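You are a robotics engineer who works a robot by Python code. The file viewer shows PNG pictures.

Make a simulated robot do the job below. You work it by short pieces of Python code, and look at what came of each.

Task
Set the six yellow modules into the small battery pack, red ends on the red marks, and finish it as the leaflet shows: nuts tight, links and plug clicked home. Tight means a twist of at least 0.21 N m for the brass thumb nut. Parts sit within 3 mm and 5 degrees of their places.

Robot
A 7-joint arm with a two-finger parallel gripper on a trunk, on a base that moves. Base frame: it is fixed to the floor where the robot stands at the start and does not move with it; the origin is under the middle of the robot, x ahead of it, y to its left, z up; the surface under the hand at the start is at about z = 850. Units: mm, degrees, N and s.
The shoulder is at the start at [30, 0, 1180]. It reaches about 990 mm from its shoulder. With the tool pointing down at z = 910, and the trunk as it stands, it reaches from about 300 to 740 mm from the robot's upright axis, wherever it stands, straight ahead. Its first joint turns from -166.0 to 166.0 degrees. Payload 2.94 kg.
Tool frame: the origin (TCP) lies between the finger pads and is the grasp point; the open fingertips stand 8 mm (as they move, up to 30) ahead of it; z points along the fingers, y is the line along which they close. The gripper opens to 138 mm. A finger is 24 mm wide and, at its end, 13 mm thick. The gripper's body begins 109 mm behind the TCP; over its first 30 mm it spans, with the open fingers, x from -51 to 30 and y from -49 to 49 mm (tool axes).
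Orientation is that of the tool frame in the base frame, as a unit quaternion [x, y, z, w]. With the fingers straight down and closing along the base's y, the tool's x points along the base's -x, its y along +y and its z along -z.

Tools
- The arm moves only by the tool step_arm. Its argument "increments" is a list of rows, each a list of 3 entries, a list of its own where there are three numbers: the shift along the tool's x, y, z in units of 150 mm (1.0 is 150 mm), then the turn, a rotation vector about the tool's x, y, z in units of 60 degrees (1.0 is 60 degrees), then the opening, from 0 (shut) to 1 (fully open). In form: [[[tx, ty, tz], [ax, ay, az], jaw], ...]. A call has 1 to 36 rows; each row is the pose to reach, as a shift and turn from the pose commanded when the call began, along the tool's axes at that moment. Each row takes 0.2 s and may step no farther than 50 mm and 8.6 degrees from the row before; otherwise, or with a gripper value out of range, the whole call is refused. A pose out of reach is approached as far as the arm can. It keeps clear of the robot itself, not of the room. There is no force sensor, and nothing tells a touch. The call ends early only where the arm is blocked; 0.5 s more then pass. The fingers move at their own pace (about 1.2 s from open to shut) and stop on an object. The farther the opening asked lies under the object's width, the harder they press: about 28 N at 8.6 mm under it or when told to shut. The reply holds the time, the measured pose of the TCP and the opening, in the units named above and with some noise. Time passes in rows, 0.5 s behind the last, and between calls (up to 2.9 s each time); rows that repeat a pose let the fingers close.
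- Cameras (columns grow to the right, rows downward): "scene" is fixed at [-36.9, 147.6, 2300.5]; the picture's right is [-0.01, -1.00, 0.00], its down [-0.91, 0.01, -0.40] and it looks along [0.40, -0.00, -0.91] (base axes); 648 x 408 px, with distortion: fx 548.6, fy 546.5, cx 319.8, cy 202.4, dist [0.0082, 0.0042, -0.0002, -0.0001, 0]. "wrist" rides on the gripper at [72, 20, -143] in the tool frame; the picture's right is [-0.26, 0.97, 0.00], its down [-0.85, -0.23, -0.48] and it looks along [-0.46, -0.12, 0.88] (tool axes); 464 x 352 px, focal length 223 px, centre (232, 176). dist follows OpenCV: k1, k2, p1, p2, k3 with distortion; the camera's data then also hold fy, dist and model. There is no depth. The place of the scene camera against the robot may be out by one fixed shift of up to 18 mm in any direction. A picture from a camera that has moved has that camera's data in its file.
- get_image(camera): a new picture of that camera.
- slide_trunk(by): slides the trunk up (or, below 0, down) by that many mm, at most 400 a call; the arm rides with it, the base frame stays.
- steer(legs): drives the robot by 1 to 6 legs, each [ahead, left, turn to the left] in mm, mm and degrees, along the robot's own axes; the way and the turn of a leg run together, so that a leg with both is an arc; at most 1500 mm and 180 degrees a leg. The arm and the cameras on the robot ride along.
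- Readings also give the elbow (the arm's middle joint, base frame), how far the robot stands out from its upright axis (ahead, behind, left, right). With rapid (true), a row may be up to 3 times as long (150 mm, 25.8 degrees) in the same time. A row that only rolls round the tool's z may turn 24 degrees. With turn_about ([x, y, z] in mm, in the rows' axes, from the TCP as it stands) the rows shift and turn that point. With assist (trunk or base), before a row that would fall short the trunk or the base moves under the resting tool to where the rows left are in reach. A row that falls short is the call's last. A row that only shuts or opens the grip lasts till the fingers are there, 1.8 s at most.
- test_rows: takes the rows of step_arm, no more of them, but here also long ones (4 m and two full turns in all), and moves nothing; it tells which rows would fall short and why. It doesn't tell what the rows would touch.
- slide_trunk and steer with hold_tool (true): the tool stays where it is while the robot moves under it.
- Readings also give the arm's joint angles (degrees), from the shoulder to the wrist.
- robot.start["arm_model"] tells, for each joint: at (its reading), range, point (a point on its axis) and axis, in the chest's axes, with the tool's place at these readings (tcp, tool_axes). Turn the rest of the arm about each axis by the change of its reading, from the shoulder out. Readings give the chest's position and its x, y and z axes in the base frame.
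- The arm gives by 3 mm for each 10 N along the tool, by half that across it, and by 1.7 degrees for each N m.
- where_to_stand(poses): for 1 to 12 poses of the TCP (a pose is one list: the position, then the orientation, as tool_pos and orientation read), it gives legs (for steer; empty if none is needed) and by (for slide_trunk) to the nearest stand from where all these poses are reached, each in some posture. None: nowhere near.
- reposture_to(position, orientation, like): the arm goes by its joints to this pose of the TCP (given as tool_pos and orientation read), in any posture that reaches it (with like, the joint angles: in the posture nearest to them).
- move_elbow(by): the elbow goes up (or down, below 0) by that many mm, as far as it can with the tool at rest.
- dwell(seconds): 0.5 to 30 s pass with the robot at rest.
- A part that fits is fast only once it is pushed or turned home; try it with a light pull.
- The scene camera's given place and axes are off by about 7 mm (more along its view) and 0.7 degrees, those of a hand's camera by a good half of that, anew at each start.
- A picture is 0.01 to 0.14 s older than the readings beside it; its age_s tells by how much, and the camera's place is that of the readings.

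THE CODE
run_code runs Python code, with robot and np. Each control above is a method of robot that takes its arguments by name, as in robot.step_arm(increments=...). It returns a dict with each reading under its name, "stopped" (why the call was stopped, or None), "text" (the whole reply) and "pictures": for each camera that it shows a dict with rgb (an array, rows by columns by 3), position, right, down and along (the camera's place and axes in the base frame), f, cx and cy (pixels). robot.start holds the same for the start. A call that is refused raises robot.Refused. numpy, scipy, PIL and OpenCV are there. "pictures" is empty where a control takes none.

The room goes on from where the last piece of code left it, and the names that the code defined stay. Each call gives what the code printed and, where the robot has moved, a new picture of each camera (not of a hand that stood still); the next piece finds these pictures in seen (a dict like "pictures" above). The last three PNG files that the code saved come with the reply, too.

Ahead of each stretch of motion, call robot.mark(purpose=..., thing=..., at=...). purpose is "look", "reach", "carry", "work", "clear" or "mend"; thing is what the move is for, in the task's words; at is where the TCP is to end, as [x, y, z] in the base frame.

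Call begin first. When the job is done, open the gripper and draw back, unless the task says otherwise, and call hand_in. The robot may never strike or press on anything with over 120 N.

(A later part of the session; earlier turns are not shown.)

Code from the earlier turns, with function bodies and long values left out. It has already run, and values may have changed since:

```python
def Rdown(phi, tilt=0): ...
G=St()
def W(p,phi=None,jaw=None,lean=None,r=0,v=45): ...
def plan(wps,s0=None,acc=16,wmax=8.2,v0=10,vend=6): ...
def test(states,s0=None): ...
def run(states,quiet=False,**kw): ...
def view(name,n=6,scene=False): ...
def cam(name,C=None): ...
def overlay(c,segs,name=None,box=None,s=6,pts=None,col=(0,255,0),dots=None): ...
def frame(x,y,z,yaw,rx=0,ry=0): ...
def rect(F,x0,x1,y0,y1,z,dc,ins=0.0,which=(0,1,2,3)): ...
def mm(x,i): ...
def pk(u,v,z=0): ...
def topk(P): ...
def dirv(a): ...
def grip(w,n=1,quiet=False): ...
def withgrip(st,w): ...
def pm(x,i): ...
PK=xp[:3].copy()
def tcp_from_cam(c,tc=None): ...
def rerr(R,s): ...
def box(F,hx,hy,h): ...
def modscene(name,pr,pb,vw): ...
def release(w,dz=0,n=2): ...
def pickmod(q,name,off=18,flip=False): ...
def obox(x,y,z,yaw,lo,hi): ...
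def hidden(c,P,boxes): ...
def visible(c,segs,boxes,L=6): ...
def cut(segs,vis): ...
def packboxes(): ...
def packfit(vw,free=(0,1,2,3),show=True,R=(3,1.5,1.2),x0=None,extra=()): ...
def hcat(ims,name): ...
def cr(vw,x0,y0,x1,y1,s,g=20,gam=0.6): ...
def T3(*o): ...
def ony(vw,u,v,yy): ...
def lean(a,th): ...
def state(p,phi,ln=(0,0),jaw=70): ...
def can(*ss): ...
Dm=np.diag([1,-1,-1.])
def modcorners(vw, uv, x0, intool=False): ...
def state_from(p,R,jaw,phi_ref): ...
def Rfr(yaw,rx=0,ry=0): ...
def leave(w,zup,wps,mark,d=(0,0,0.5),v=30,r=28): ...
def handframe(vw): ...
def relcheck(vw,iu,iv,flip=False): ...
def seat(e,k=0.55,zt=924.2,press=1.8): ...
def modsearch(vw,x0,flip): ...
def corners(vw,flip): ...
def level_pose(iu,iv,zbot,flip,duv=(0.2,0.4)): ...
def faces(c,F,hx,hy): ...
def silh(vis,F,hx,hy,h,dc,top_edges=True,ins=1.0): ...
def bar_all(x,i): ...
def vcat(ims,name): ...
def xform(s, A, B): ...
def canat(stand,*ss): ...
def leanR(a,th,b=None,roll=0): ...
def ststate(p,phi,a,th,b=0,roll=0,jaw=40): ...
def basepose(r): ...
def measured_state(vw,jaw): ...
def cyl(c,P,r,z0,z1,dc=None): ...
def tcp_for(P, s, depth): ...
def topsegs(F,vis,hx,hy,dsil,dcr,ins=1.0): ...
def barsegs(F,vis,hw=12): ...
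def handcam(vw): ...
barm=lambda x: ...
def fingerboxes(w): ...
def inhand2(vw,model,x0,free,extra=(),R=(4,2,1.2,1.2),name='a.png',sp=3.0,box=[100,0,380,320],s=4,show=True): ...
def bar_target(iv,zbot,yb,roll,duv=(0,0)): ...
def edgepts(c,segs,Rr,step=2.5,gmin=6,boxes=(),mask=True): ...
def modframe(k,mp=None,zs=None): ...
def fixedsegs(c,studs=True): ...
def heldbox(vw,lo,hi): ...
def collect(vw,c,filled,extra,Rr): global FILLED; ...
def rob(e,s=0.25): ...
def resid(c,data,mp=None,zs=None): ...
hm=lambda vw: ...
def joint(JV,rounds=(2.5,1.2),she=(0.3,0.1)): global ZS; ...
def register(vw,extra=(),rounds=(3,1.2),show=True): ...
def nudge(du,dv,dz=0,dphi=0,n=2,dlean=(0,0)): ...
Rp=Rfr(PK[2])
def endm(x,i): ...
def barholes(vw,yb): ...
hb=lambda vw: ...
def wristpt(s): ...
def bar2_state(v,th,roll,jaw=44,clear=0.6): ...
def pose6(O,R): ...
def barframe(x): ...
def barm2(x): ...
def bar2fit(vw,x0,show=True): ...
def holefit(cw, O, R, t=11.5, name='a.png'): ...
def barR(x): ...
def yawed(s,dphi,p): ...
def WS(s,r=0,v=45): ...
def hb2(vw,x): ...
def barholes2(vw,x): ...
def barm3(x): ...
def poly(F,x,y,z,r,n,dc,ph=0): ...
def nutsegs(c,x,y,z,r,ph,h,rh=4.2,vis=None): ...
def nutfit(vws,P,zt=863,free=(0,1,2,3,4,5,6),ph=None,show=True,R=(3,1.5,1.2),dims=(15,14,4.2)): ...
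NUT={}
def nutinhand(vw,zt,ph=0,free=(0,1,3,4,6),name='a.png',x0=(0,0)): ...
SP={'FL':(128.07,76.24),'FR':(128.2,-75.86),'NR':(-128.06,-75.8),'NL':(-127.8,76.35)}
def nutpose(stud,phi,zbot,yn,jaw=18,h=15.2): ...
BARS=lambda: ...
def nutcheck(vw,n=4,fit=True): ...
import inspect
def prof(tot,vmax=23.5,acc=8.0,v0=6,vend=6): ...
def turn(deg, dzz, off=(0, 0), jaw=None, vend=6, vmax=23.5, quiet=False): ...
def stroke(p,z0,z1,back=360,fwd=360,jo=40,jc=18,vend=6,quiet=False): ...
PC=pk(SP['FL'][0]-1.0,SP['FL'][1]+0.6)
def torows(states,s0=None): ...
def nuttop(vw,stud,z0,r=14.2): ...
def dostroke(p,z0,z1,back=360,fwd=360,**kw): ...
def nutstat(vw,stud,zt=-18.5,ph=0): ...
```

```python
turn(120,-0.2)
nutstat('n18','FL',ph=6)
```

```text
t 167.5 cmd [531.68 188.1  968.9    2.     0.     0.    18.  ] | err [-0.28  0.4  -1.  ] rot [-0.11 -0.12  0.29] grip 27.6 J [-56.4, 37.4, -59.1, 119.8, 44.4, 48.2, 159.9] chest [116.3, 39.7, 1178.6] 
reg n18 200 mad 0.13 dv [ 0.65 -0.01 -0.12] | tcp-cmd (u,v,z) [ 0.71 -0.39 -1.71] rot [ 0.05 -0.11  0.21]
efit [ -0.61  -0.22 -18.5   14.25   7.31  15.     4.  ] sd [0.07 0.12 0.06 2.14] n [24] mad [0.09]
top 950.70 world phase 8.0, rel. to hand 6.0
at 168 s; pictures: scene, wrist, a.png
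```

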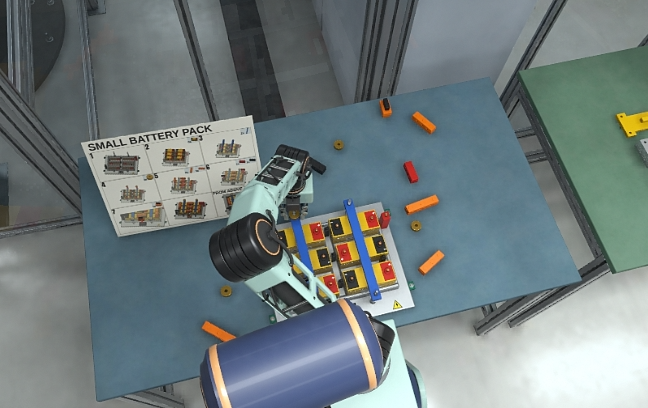

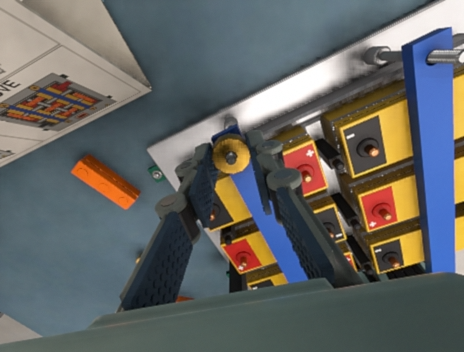

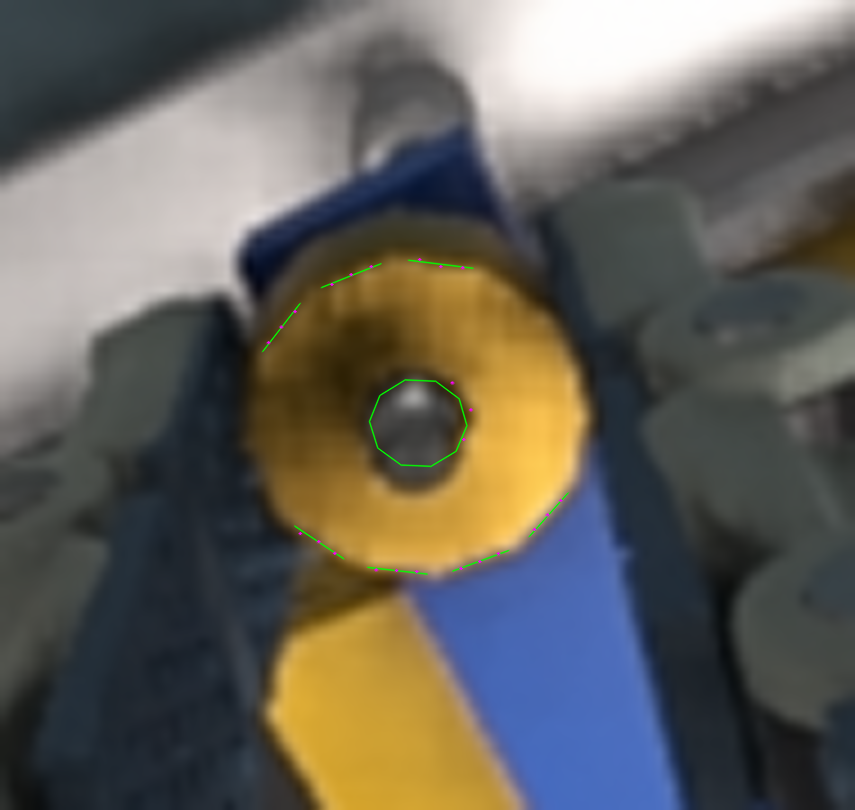

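```python
print(G.last["joints allow a turn about the tool's z of"])
turn(15,0,vmax=6,vend=4)
nutstat('n19','FL',ph=8)
```

```text
[30.0, -360.0]
t 168.6 cmd [531.68 188.1  968.9  -13.     0.     0.    18.  ] | err [-0.18  0.6  -1.  ] rot [0.13 0.1  0.37] grip 27.6 J [-61.6, 44.5, -67.8, 119.6, 53.1, 54.4, 168.0] chest [116.3, 39.6, 1178.6] 
reg n19 280 mad 0.13 dv [-0.12 -0.89  0.4 ] | tcp-cmd (u,v,z) [ 0.77 -0.44 -1.87] rot [ 0.12 -0.08  0.34]
efit [ -0.58  -0.17 -18.5   14.25   7.1   15.     4.  ] sd [0.07 0.12 0.06 2.07] n [26] mad [0.08]
top 950.37 world phase 17.8, rel. to hand 0.8
at 169 s; pictures: scene, wrist, a.png
```

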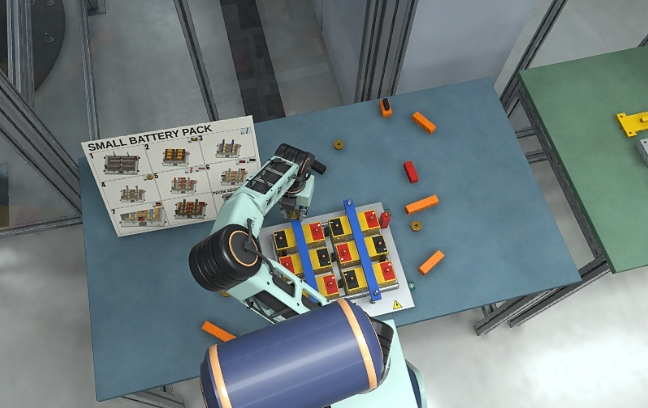

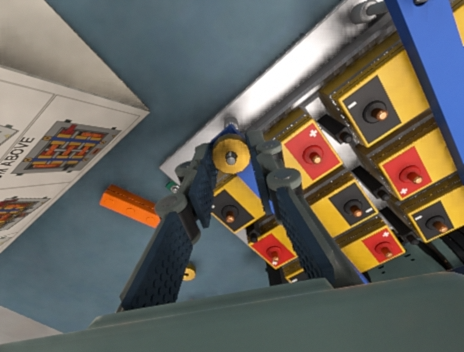

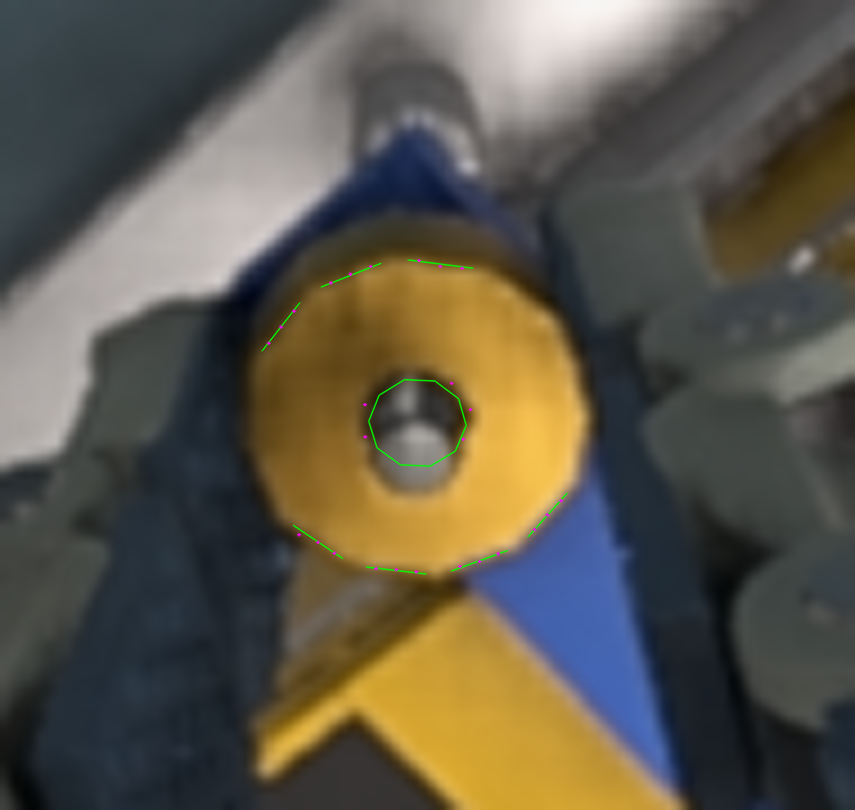

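```python
grip(40)
nutstat('n20','FL',ph=7)
```

```text
t 170.2 cmd [531.68 188.1  968.9  -13.     0.     0.    40.  ] | err [0.32 0.3  0.3 ] rot [ 0.13  0.1  -0.33] grip 39.8 J [-61.6, 44.5, -67.9, 119.5, 53.0, 54.5, 168.5] chest [116.0, 39.6, 1178.6] 
reg n20 275 mad 0.13 dv [-0.31 -0.25  0.26] | tcp-cmd (u,v,z) [ 0.92 -0.54 -0.67] rot [ 0.27 -0.08 -0.22]
efit [ -0.21  -0.39 -18.5   14.17   5.82  15.     4.  ] sd [0.07 0.06 0.05 1.7 ] n [41] mad [0.12]
top 950.45 world phase 23.2, rel. to hand 6.2
at 170 s; pictures: scene, wrist, a.png
```

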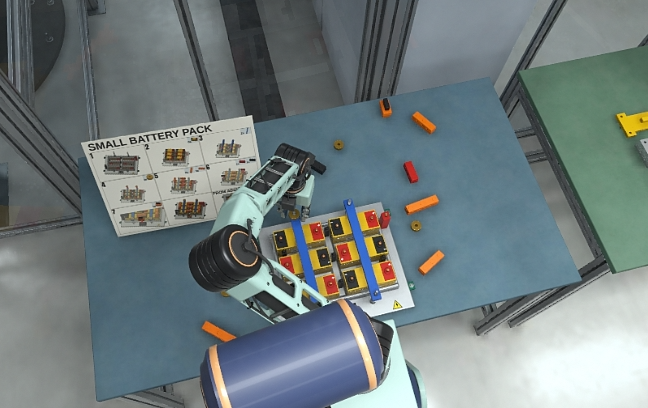

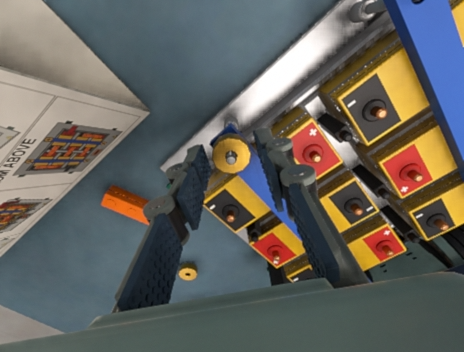

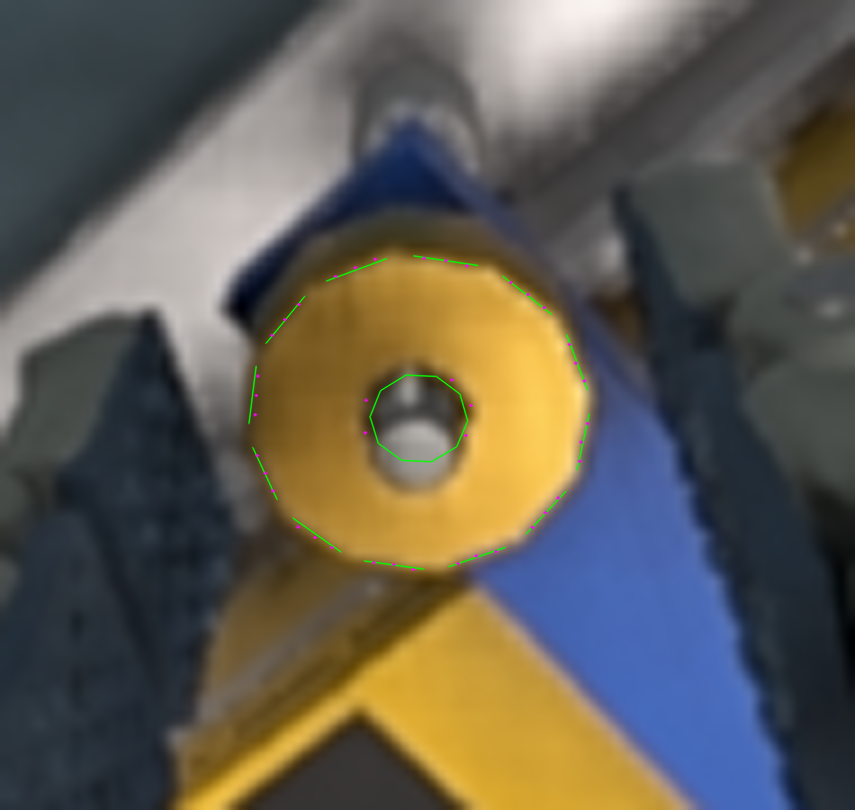

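```python
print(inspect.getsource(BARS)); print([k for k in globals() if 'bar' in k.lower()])
view('n20b',6,True)
def showbar(vw,z=935.6,box=None,s=4):
    c=cam(vw); F=frame(*pk(0,0,0),PK[2]); segs=[]
    for v0 in(76.3,-75.8):
        segs+=rect(F,-140,140,v0-12,v0+12,z,None)
    return overlay(c,segs,box=box,s=s)
a=showbar('n14',box=[180,110,340,300],s=4); b=showbar('n18',box=[180,110,340,300],s=4); 
hcat([a,b],'a.png')
hcat([cr('Sn5b',270,200,410,330,6,20,0.8),cr('Sn20b',270,200,410,330,6,20,0.8)],'b.png')
```

```text
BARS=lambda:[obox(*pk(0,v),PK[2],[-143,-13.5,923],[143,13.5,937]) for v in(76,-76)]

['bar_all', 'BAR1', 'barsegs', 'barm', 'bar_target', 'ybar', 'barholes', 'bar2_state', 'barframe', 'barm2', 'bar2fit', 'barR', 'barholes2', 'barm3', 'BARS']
at 170 s; pictures: a.png, b.png
```

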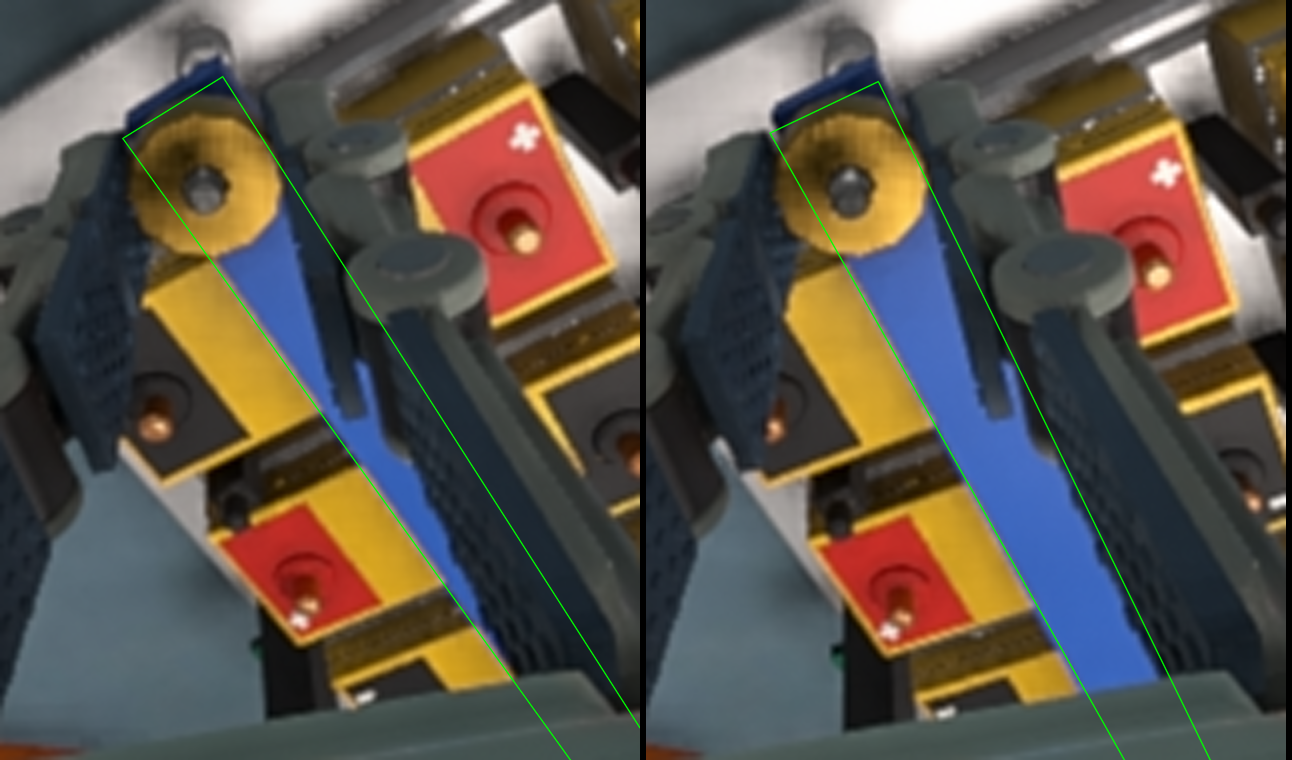

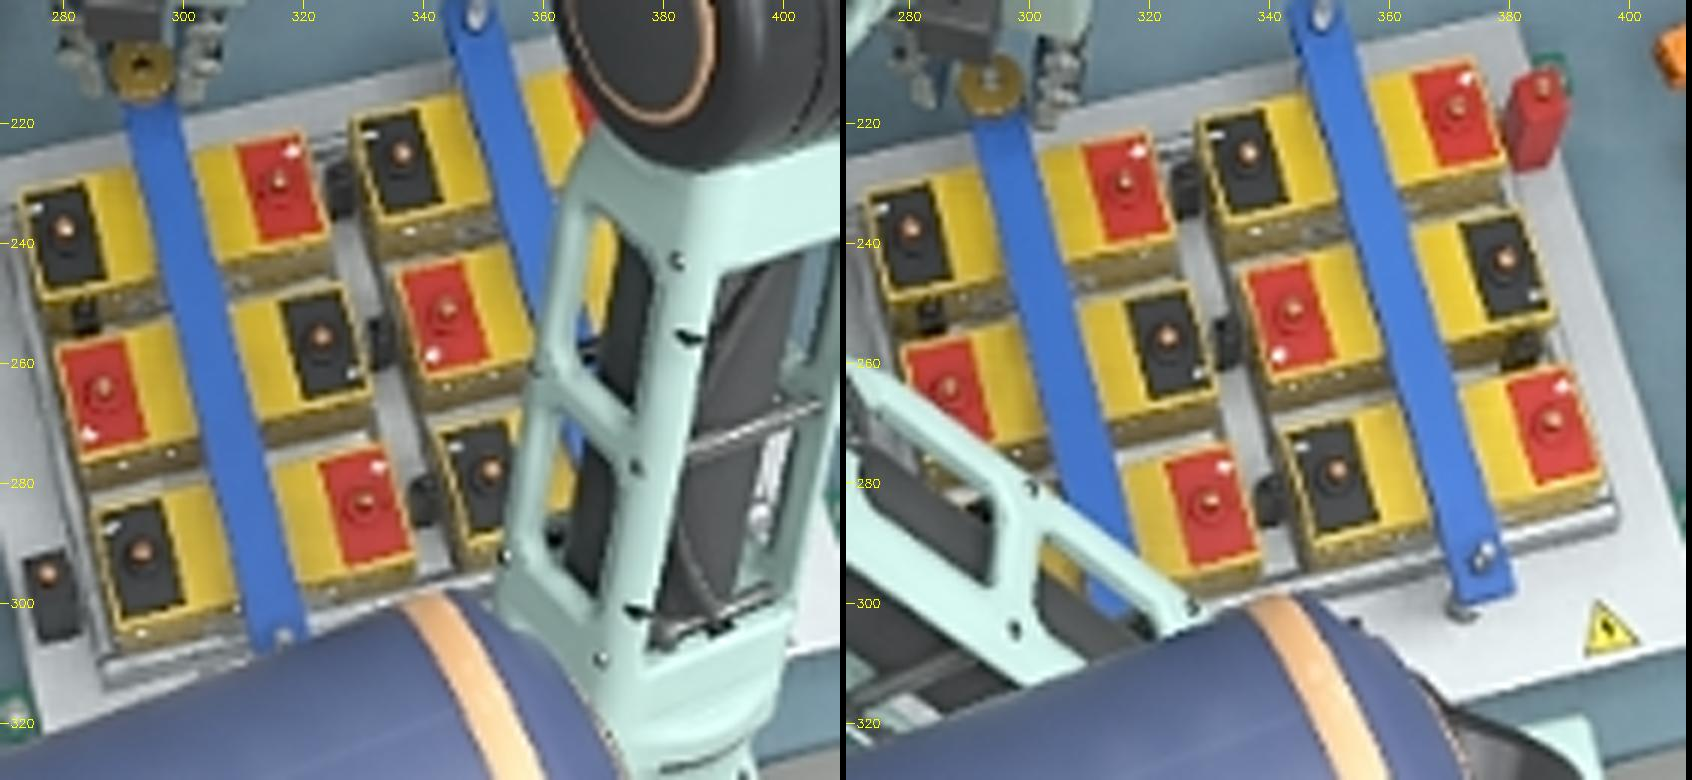

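```python
x=nutfit(['n15','n20','n16'],NUT[1],zt=863.8,free=(0,1,4),dims=(14.4,14,4.6)); hcat(G.ims,'a.png'); print(NUT[1])
x2=nutfit(['n15','n20'],NUT[1],zt=863.8,free=(0,1,3,4,5),dims=(14.4,14,4.6))
N1=x.copy()
for g in G.log[-32:-14]: print(np.round(g[0],1))
```

```text
nut [348.27 368.36 863.8   14.4   15.43  14.     4.6 ] pk [-10.79 293.93 863.8 ] score 0.342
[349.37 368.09 864.1   14.45  14.87   9.68   4.03]
nut [350.4  367.31 863.8   14.53  15.05   9.31   4.6 ] pk [ -8.96 292.42 863.8 ] score 0.220
[443.9  10.9 984.3 193.2   1.5   0.3  10. ]
[444.1  11.2 956.5 193.2   1.5   0.3  10. ]
[444.1  11.2 957.  193.2   1.5   0.3  44. ]
[831.3 281.6 932.8 102.7  34.1   2.8  44. ]
[810.8 402.  881.9 103.2  34.1   3.4  10. ]
[837.1  89.9 966.9 103.2  34.1   3.4  10. ]
[455.5 168.9 993.5 193.6  -5.3  33.8  10. ]
[454.9 168.7 984.  193.6  -5.3  33.8  10. ]
[454.7 168.5 957.2 193.7  -5.3  33.8  10. ]
[454.7 168.5 958.  193.7  -5.3  33.8  42. ]
[438.9 605.9 916.4 281.    0.    0.   52. ]
[438.3 606.8 880.4 280.6   0.    0.   18. ]
[535.3 188.1 992.2 356.    0.    0.   18. ]
[535.3 188.1 990.2 356.    0.    0.   18. ]
[533.8 188.8 989.  356.    0.    0.   18. ]
[533.8 188.3 985.  356.    0.    0.   18. ]
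[533.8 188.3 981.  356.    0.    0.   18. ]
[533.8 188.3 978.5 356.    0.    0.   18. ]
at 170 s; pictures: a.png
```

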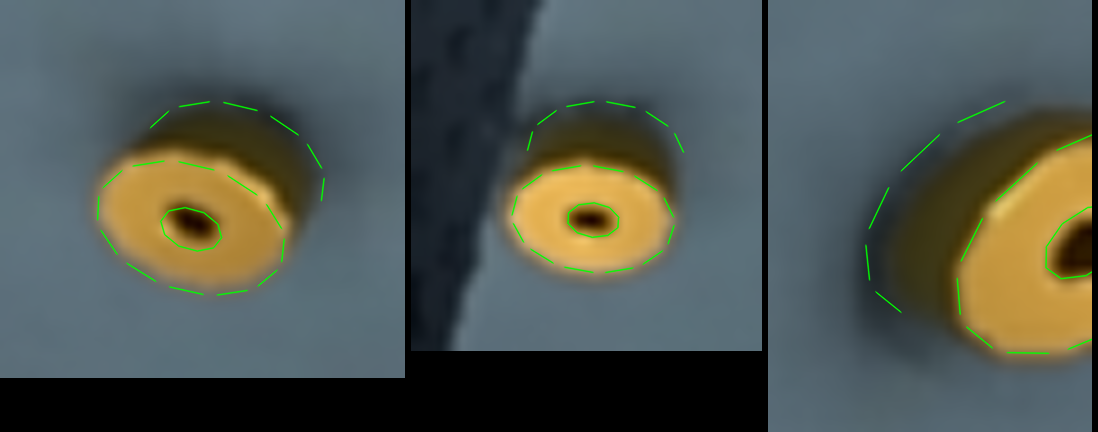

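```python
N1=np.array([349.4,368.0])
c=G.cmd[:3].copy()
robot.mark(purpose='reach',thing='brass thumb nut',at=[349.4,368.0,880.4])
mid=pk(20,245,995)
st=plan([W([c[0],c[1],1012],phi=0,r=25,v=30),W(mid,phi=150,jaw=52,r=50),W([*N1,950],phi=195,r=25,v=35),W([*N1,912],v=20)],wmax=18)
print(np.round(st,0)); t=test(st)
try:
    run(st); view('p0',6)
except robot.Refused as ex: print('REFUSED',ex)
```

```text
[[ 532.  188.  986.   -8.    0.    0.   40.]
 [ 527.  192. 1009.    4.    0.    0.   40.]
 [ 512.  207. 1010.   20.    0.    0.   42.]
 [ 496.  223. 1008.   37.    0.    0.   43.]
 [ 480.  238. 1006.   54.    0.    0.   44.]
 [ 464.  254. 1004.   71.    0.    0.   46.]
 [ 449.  270. 1002.   88.    0.    0.   47.]
 [ 433.  285. 1000.  104.    0.    0.   48.]
 [ 417.  301.  998.  121.    0.    0.   50.]
 [ 401.  316.  996.  138.    0.    0.   51.]
 [ 387.  330.  989.  153.    0.    0.   52.]
 [ 374.  343.  978.  167.    0.    0.   52.]
 [ 362.  355.  965.  180.    0.    0.   52.]
 [ 352.  366.  947.  192.    0.    0.   52.]
 [ 349.  368.  925.  195.    0.    0.   52.]
 [ 349.  368.  912.  195.    0.    0.   52.]]
16 rows: every row is in reach
REFUSED row 2 steps farther than a row can; nothing moved
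at 170 s; pictures: scene, wrist
```

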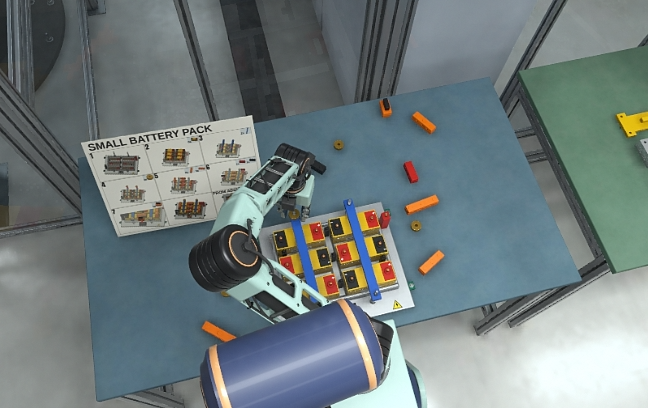

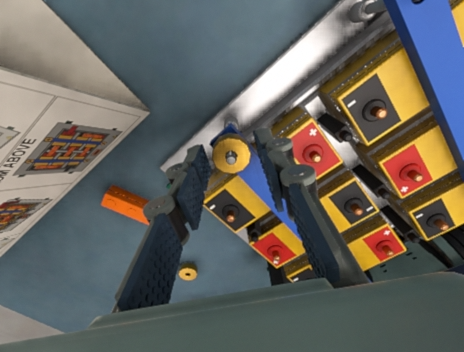

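```python
st=plan([W([c[0],c[1],1012],phi=5,r=25,v=30),W(mid,phi=122,jaw=52,r=50),W([*N1,950],phi=165,r=25,v=35),W([*N1,912],v=20)],wmax=8.3)
print(len(st)); t=test(st)
run(st); view('p0',6)
x=nutfit(['p0'],N1,zt=863.8,free=(0,1,3,4,5,6),ph=15,dims=(14.4,14,4.6)); hcat(G.ims,'a.png')
y=nutinhand('p0',863.8-912,ph=0,name='b.png')
```

```text
27
27 rows: every row is in reach
t 176.1 cmd [349.4 368.  912.  165.    0.    0.   52. ] | err [ 0.3  0.5 -1.5] rot [-0.14 -0.21  0.07] grip 52.2 J [-68.2, 30.2, -25.3, 126.1, 26.2, 28.8, 49.1] chest [115.8, 40.2, 1178.0] 
nut [348.56 367.46 863.8   14.51  16.12   0.63   4.12] pk [-10.71 292.98 863.8 ] score 0.152
efit [  1.12   0.26 -48.2   14.58   0.92  15.     4.23] sd [0.07 0.07 0.06 2.09 0.1 ] n [42] mad [0.17]
at 176 s; pictures: scene, wrist, a.png, b.png
```

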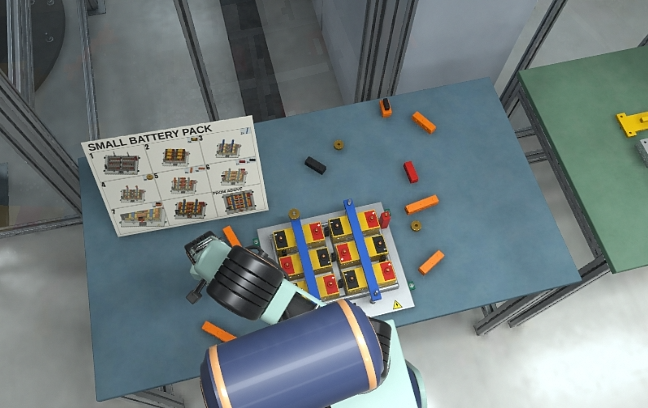

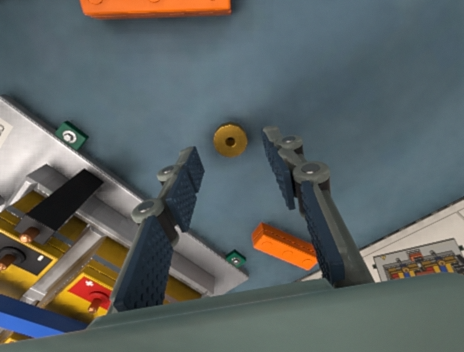

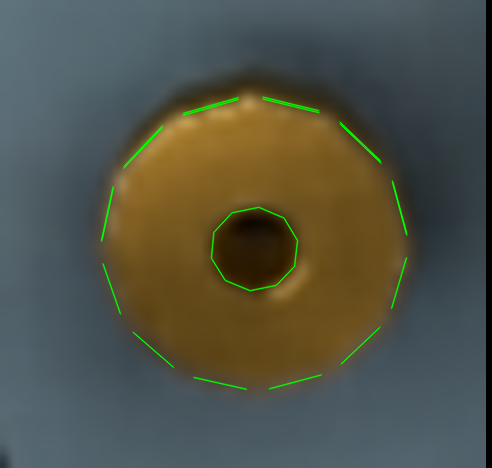

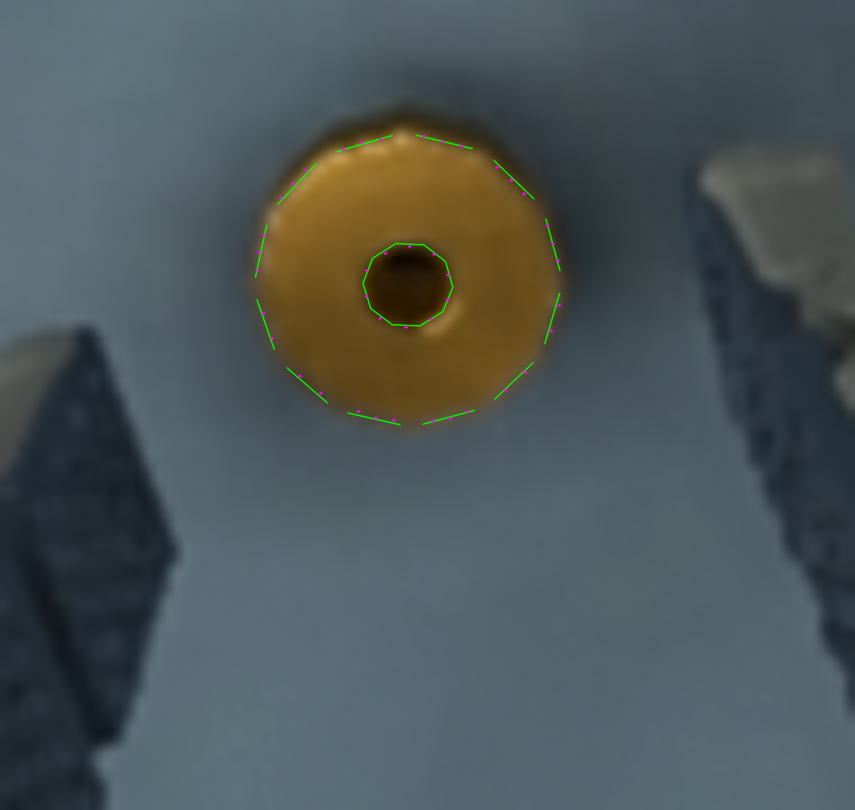

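```python
p=np.r_[N1+0.6*dirv(165)[:2],880.6]
st=plan([W(p,phi=165.5,jaw=42,v=16)],vend=4); run(withgrip(st,18)); view('p1',6)
y=nutinhand('p1',-16,ph=0,name='b.png')
```

```text
t 177.7 cmd [348.82 368.16 880.6  165.5    0.     0.    18.  ] | err [-2.02  0.04  0.1 ] rot [-0.24 -0.08  0.02] grip 30.1 J [-65.0, 34.2, -21.4, 126.2, 29.1, 24.5, 46.3] chest [115.8, 40.3, 1178.0] 
efit [  0.53  -0.1  -16.    14.39  -0.15  15.     4.36] sd [0.06 0.07 0.06 1.9  0.09] n [38] mad [0.11]
at 178 s; pictures: scene, wrist, b.png
```

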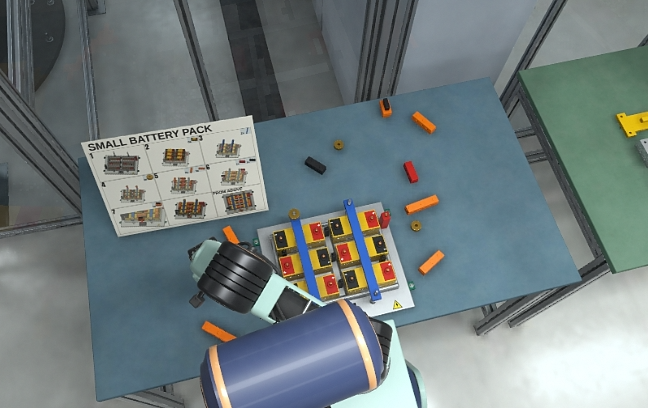

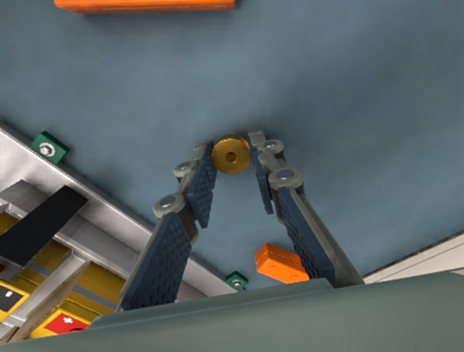

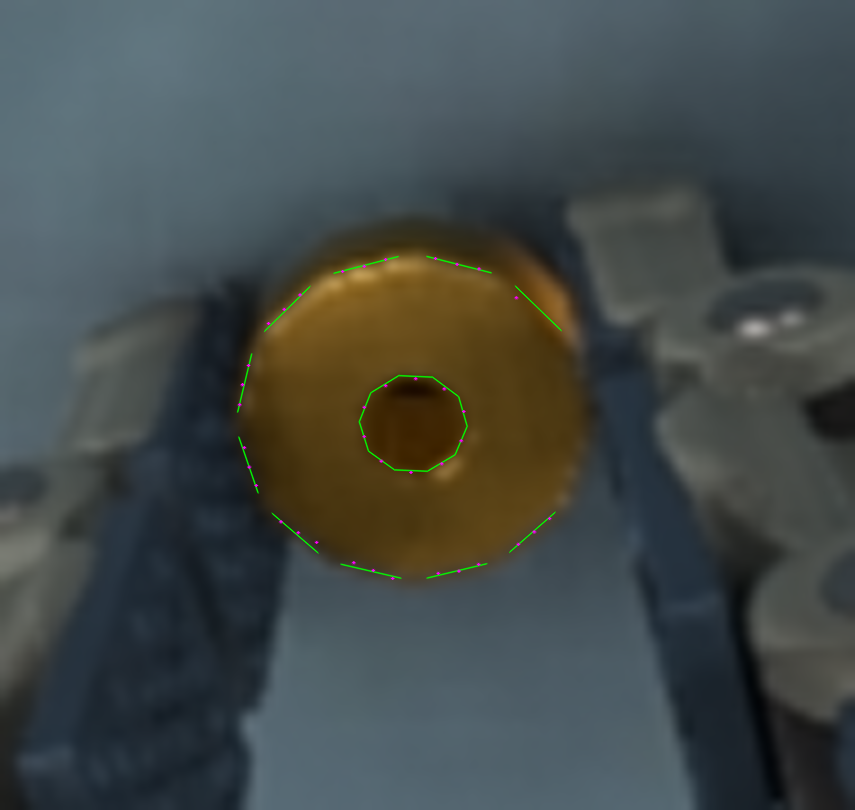

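```python
YN=np.array([0.53,-0.1,-16])
def nutstate(stud,phi,z,yn,bias=(0.5,-0.5),jaw=18):
    p=pk(SP[stud][0]-bias[0],SP[stud][1]-bias[1],z)-Rdown(phi)@Dm@np.r_[yn[:2],0]; return state(p,phi,jaw=jaw)
s=nutstate('FR',350,992.5,YN); c=G.cmd[:3].copy()
robot.mark(purpose='carry',thing='brass thumb nut',at=[float(s[0]),float(s[1]),969.5])
st=plan([W([c[0],c[1],945],phi=175,r=35,v=35),W(pk(25,200,1020),phi=215,r=60),W([s[0],s[1],1022],phi=348,r=18,v=30),W(s[:3]+[0,0,8],phi=350,v=14),W(s[:3],v=5)],wmax=8.3,vend=3)
print(len(st)); t=test(st); run(st)
def nutalign(vw,stud,zt=-16,yn=(0,0),ph=0):
    e=nutcheck(vw,6); y=nutinhand(vw,zt,x0=yn[:2],ph=ph,name='b.png')
    a,Ra=tcp_from_cam(cam(vw)); P=a+Ra@Dm@np.r_[y[:2],zt-15]; d=topk(P); print('nut bottom centre',d,'minus stud',d[:2]-SP[stud]); return d[:2]-SP[stud],y
d,y=nutalign('p2','FR',yn=YN)
```

```text
35
35 rows: every row is in reach
t 185.2 cmd [566.24  40.19 992.5  350.     0.     0.    18.  ] | err [-0.64 -1.19  1.7 ] rot [-0.01 -0.11 -0.1 ] grip 30.1 J [10.7, 21.1, -2.1, 116.9, 1.2, 42.0, -171.9] chest [116.2, 40.0, 1179.1] 
reg p2 197 mad 0.18 dv [ 1.05 -0.53  0.12] | tcp-cmd (u,v,z) [ 0.84 -1.2   0.59] rot [-0.07 -0.08  0.02]
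efit [  0.32  -0.15 -16.    14.13  -0.23  15.     4.44] sd [0.07 0.07 0.06 2.12 0.09] n [39] mad [0.18]
nut bottom centre [128.37 -76.57 962.09] minus stud [ 0.17 -0.71]
at 185 s; pictures: scene, wrist, b.png
```

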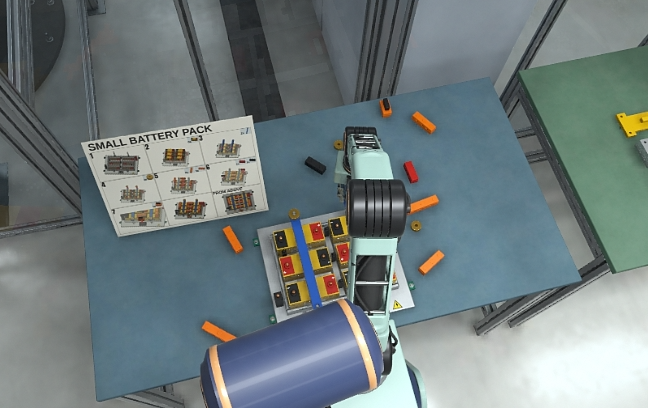

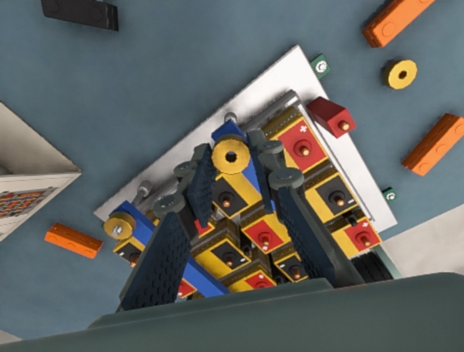

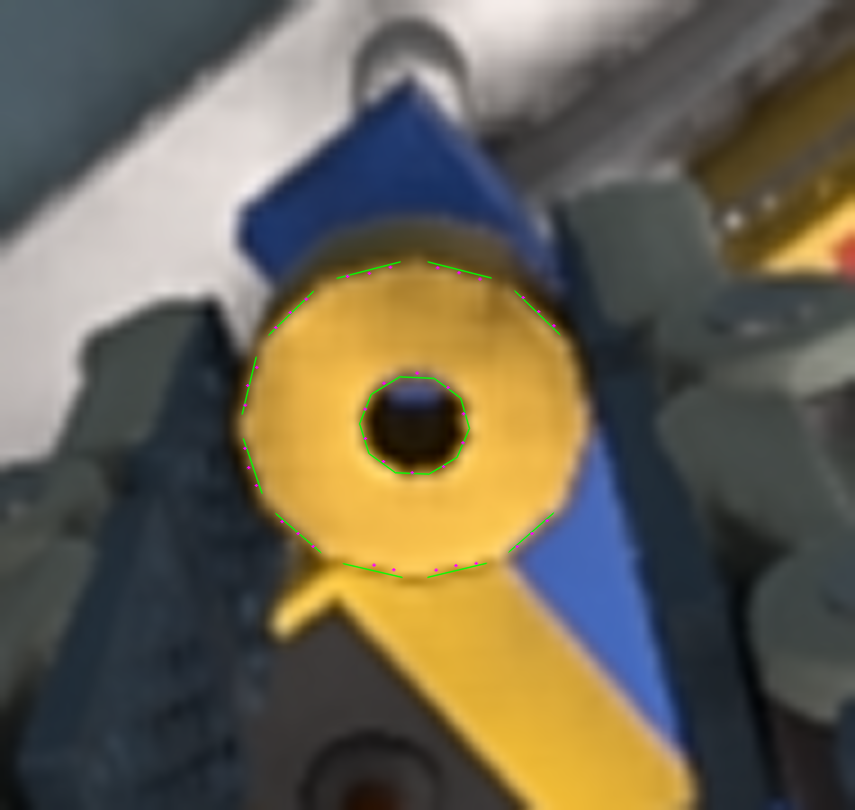

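```python
c=G.cmd.copy(); D=Rp@[-0.1,0.35,0]
run([c+np.r_[D*f+[0,0,-dzz],0,0,0,0] for f,dzz in((0.7,2.5),(1,5),(1,7),(1,8.5))])
d,y=nutalign('p3','FR',yn=YN)
```

```text
t 186.3 cmd [566.06  40.5  984.   350.     0.     0.    18.  ] | err [-0.06 -1.3   0.2 ] rot [ 0.   0.  -0.1] grip 30.1 J [17.2, 22.1, 5.6, 117.3, -3.2, 40.7, -168.0] chest [114.4, 40.2, 1177.8] 
reg p3 198 mad 0.14 dv [ 0.21  0.43 -0.21] | tcp-cmd (u,v,z) [ 0.36 -1.5   0.21] rot [ 0.06 -0.13  0.01]
efit [  0.31  -0.15 -16.    14.12  -0.46  15.     4.43] sd [0.07 0.07 0.06 2.06 0.09] n [40] mad [0.19]
nut bottom centre [127.8  -76.44 953.21] minus stud [-0.4  -0.58]
at 186 s; pictures: scene, wrist, b.png
```

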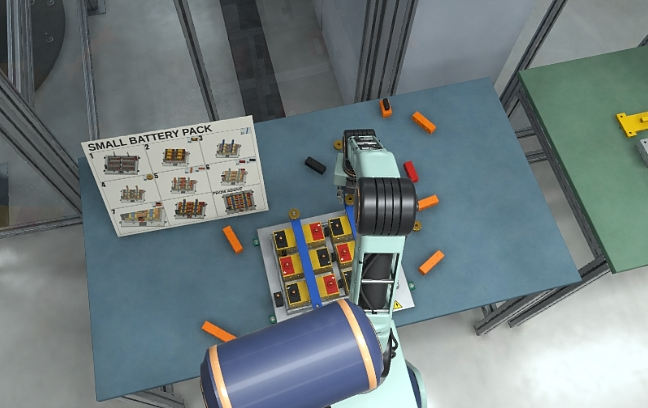

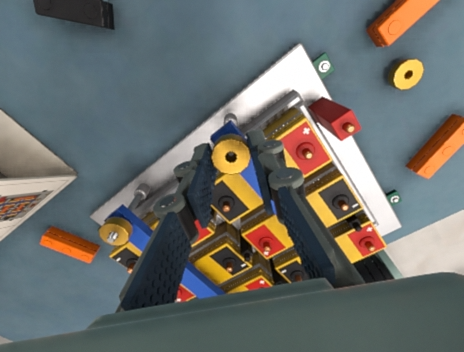

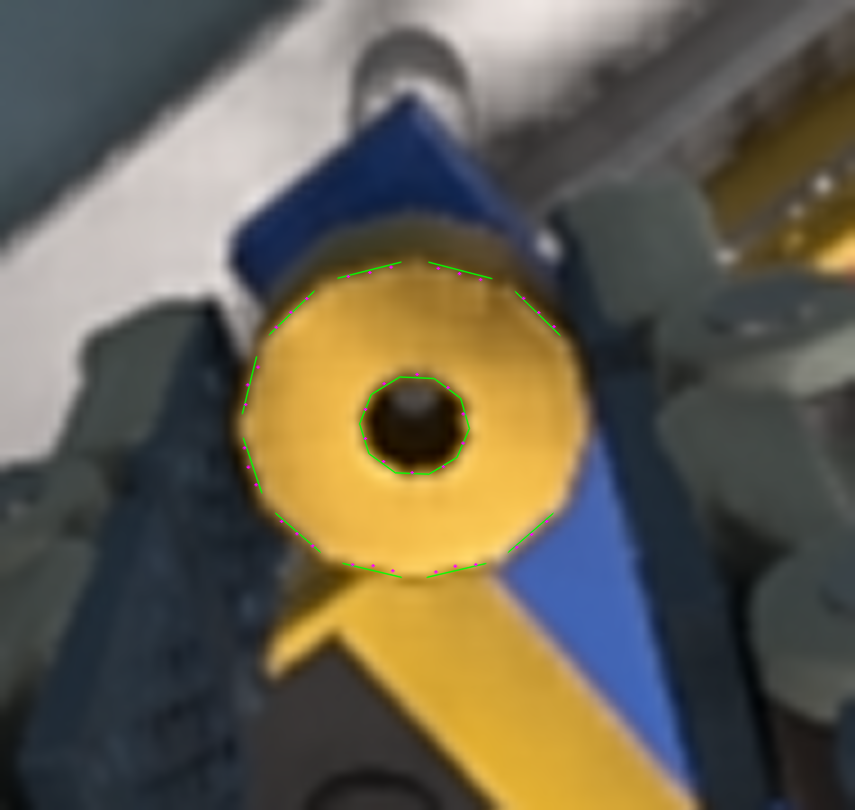

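```python
c=G.cmd.copy(); D=Rp@[0.15,0.25,0]
robot.mark(purpose='work',thing='brass thumb nut',at=[float(c[0]),float(c[1]),968.6])
st=[c+np.r_[D*f+[0,0,-dzz],0,0,0,0] for f,dzz in((0.5,3.5),(1,8),(1,11.5),(1,13.5),(1,14.5))]
b=st[-1].copy()
for q in prof(360,acc=11,v0=6,vend=6):
    s=b.copy(); s[3]-=q; s[2]-=0.9*q/360; st.append(s)
t=test(st); run(st)
nutstat('p4','FR',zt=-16)
```

```text
22 rows: every row is in reach
t 191.1 cmd [566.15  40.78 968.6  -10.     0.     0.    18.  ] | err [0.45 0.12 2.1 ] rot [ 0.21 -0.25  0.24] grip 30.1 J [-40.4, 45.9, -68.8, 117.8, 53.9, 56.3, 143.8] chest [114.6, 39.3, 1177.6] 
reg p4 194 mad 0.18 dv [ 0.34 -1.51  0.01] | tcp-cmd (u,v,z) [ 0.51 -1.11  2.56] rot [ 0.16 -0.37  0.4 ]
efit [ -0.01  -0.2  -16.    14.22  -0.93  15.     4.  ] sd [0.07 0.08 0.06 1.86] n [39] mad [0.19]
top 956.08 world phase 17.7, rel. to hand -2.3
at 191 s; pictures: scene, wrist, a.png
```

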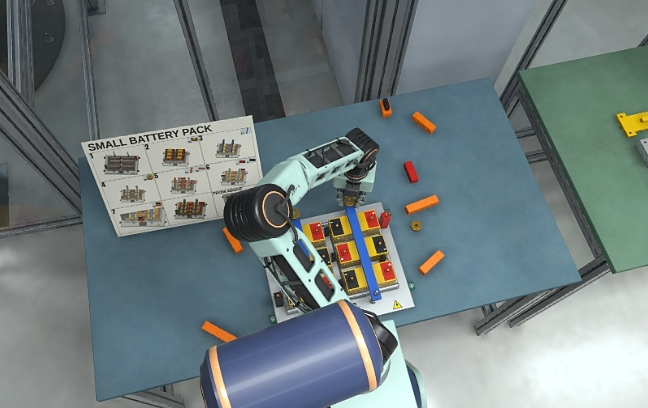

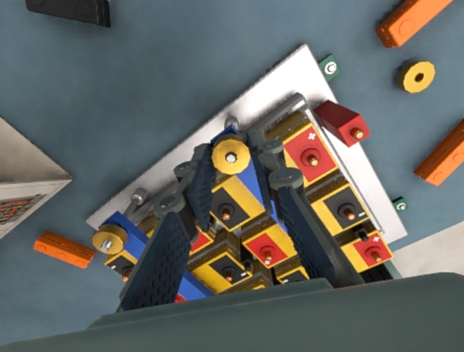

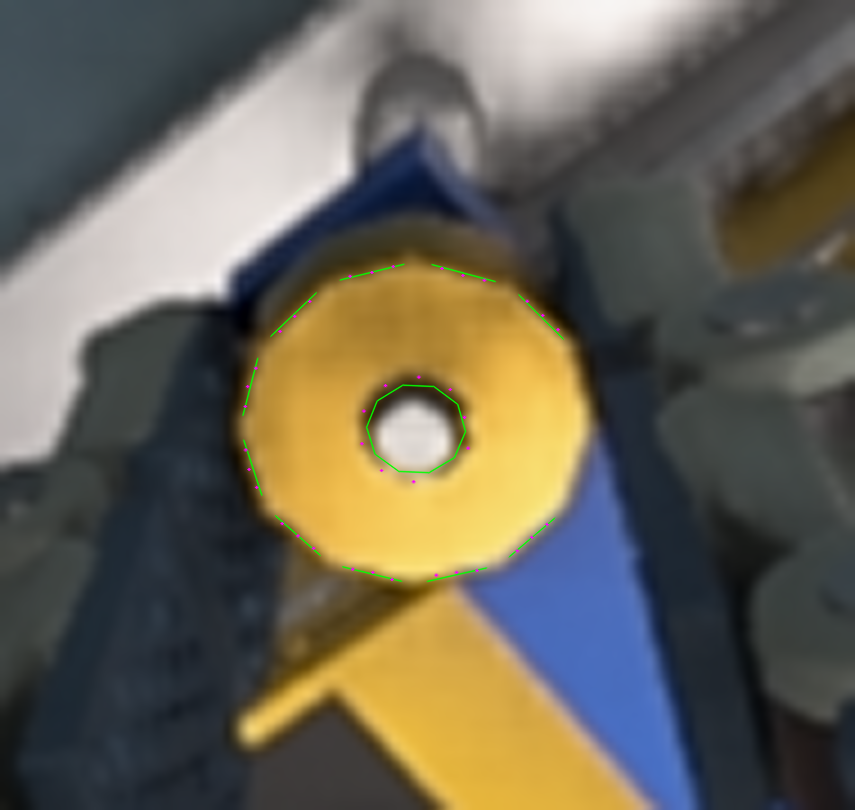

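```python
PC=pk(SP['FR'][0]-0.5,SP['FR'][1]+1.0)
robot.mark(purpose='work',thing='brass thumb nut',at=[float(PC[0]),float(PC[1]),969.6])
dostroke(PC,971.3,969.7)
nutstat('p5','FR',zt=-16)
```

```text
t 199.7 cmd [566.63  40.48 969.7  -10.     0.     0.    18.  ] | err [-0.53  2.02  0.7 ] rot [ 0.    0.   -0.21] grip 30.1 J [-40.6, 46.6, -69.2, 117.5, 54.1, 57.0, 144.3] chest [115.0, 39.5, 1177.7] 
reg p5 197 mad 0.15 dv [-0.16  0.68  0.43] | tcp-cmd (u,v,z) [ 0.74 -1.07  0.54] rot [ 0.09  0.04 -0.21]
efit [ -0.34  -0.22 -16.    14.18  -0.09  15.     4.  ] sd [0.07 0.08 0.06 1.89] n [36] mad [0.16]
top 954.60 world phase 18.4, rel. to hand -1.6
at 200 s; pictures: scene, wrist, a.png
```

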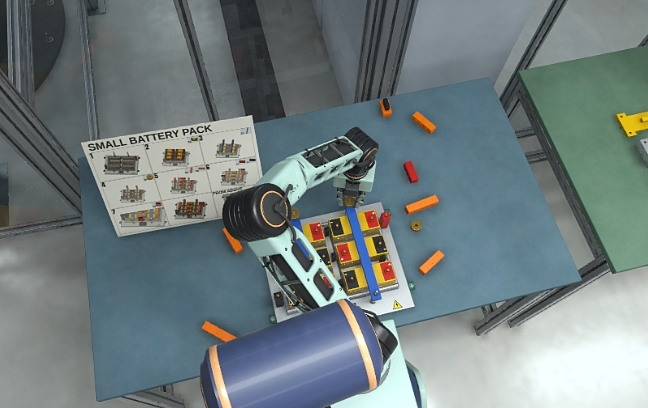

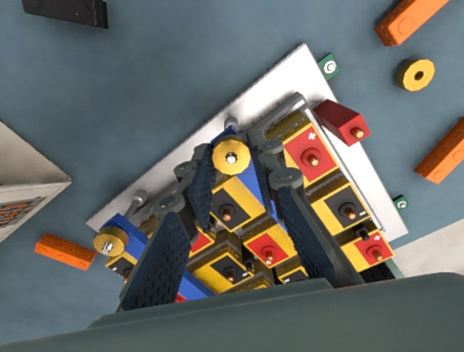

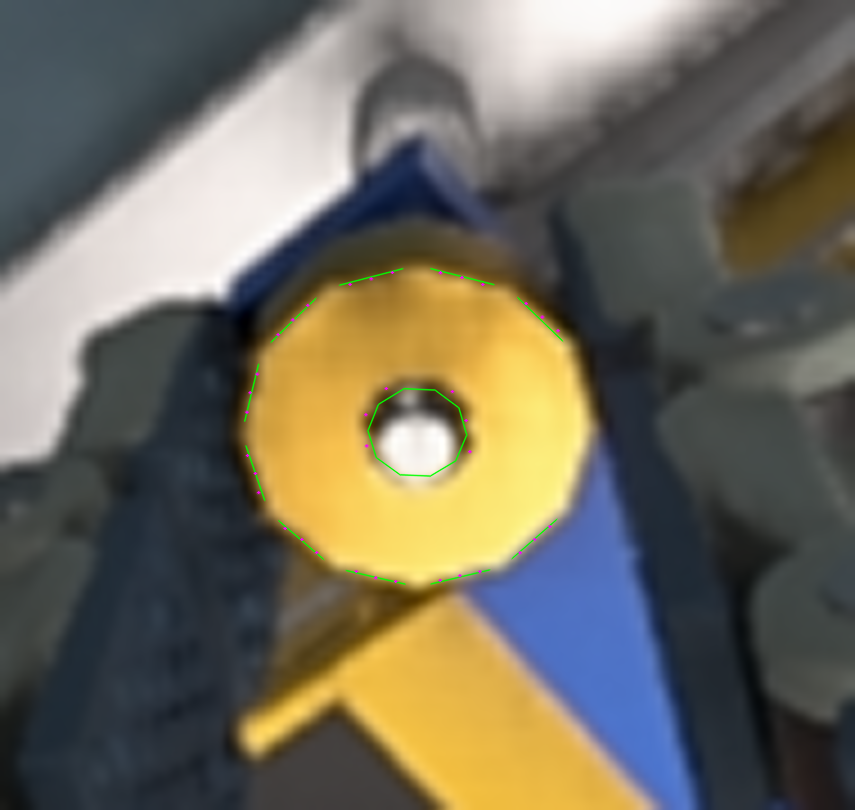

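```python
print(G.last["joints allow a turn about the tool's z of"])
st=stroke(PC,970.9,969.3,390,390); t=test(st[:19]); 
dostroke(PC,970.9,969.3,390,390)
nutstat('p6','FR',zt=-17)
if abs(G.last['orientation'][2])<0.02:
    dostroke(PC,970.6,969.0,390,390)
    nutstat('p7','FR',zt=-18)
```

```text
[40.0, -360.0]
19 rows: every row is in reach
t 208.8 cmd [566.63  40.48 969.3  -10.     0.     0.    18.  ] | err [-0.63 -0.38 -0.1 ] rot [-0.02 -0.23 -0.33] grip 27.6 J [-24.2, 30.7, -44.0, 117.8, 31.1, 43.3, 162.7] chest [115.3, 38.5, 1178.4] 
reg p6 195 mad 0.16 dv [ 0.4  -0.15 -0.77] | tcp-cmd (u,v,z) [ 0.39 -0.81  0.04] rot [-0.05 -0.15 -0.24]
efit [ -0.27  -0.3  -17.    14.13   4.29  15.     4.  ] sd [0.07 0.15 0.06 2.32] n [23] mad [0.14]
top 953.46 world phase 27.6, rel. to hand 7.6
t 217.8 cmd [566.63  40.48 969.   -10.     0.     0.    18.  ] | err [0.97 0.02 0.1 ] rot [-0.04 -0.46 -0.21] grip 29.4 J [-19.6, 28.9, -38.1, 118.1, 26.8, 41.3, 166.1] chest [115.3, 39.5, 1180.2] 
reg p7 195 mad 0.16 dv [ 0.5  -0.72 -0.68] | tcp-cmd (u,v,z) [ 0.78 -0.95 -0.59] rot [-0.15 -0.39 -0.  ]
efit [ -1.12  -0.2  -18.    14.24   4.93  15.     4.  ] sd [0.07 0.11 0.06 1.99] n [31] mad [0.13]
top 952.22 world phase 22.9, rel. to hand 2.9
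at 218 s; pictures: scene, wrist, a.png
```

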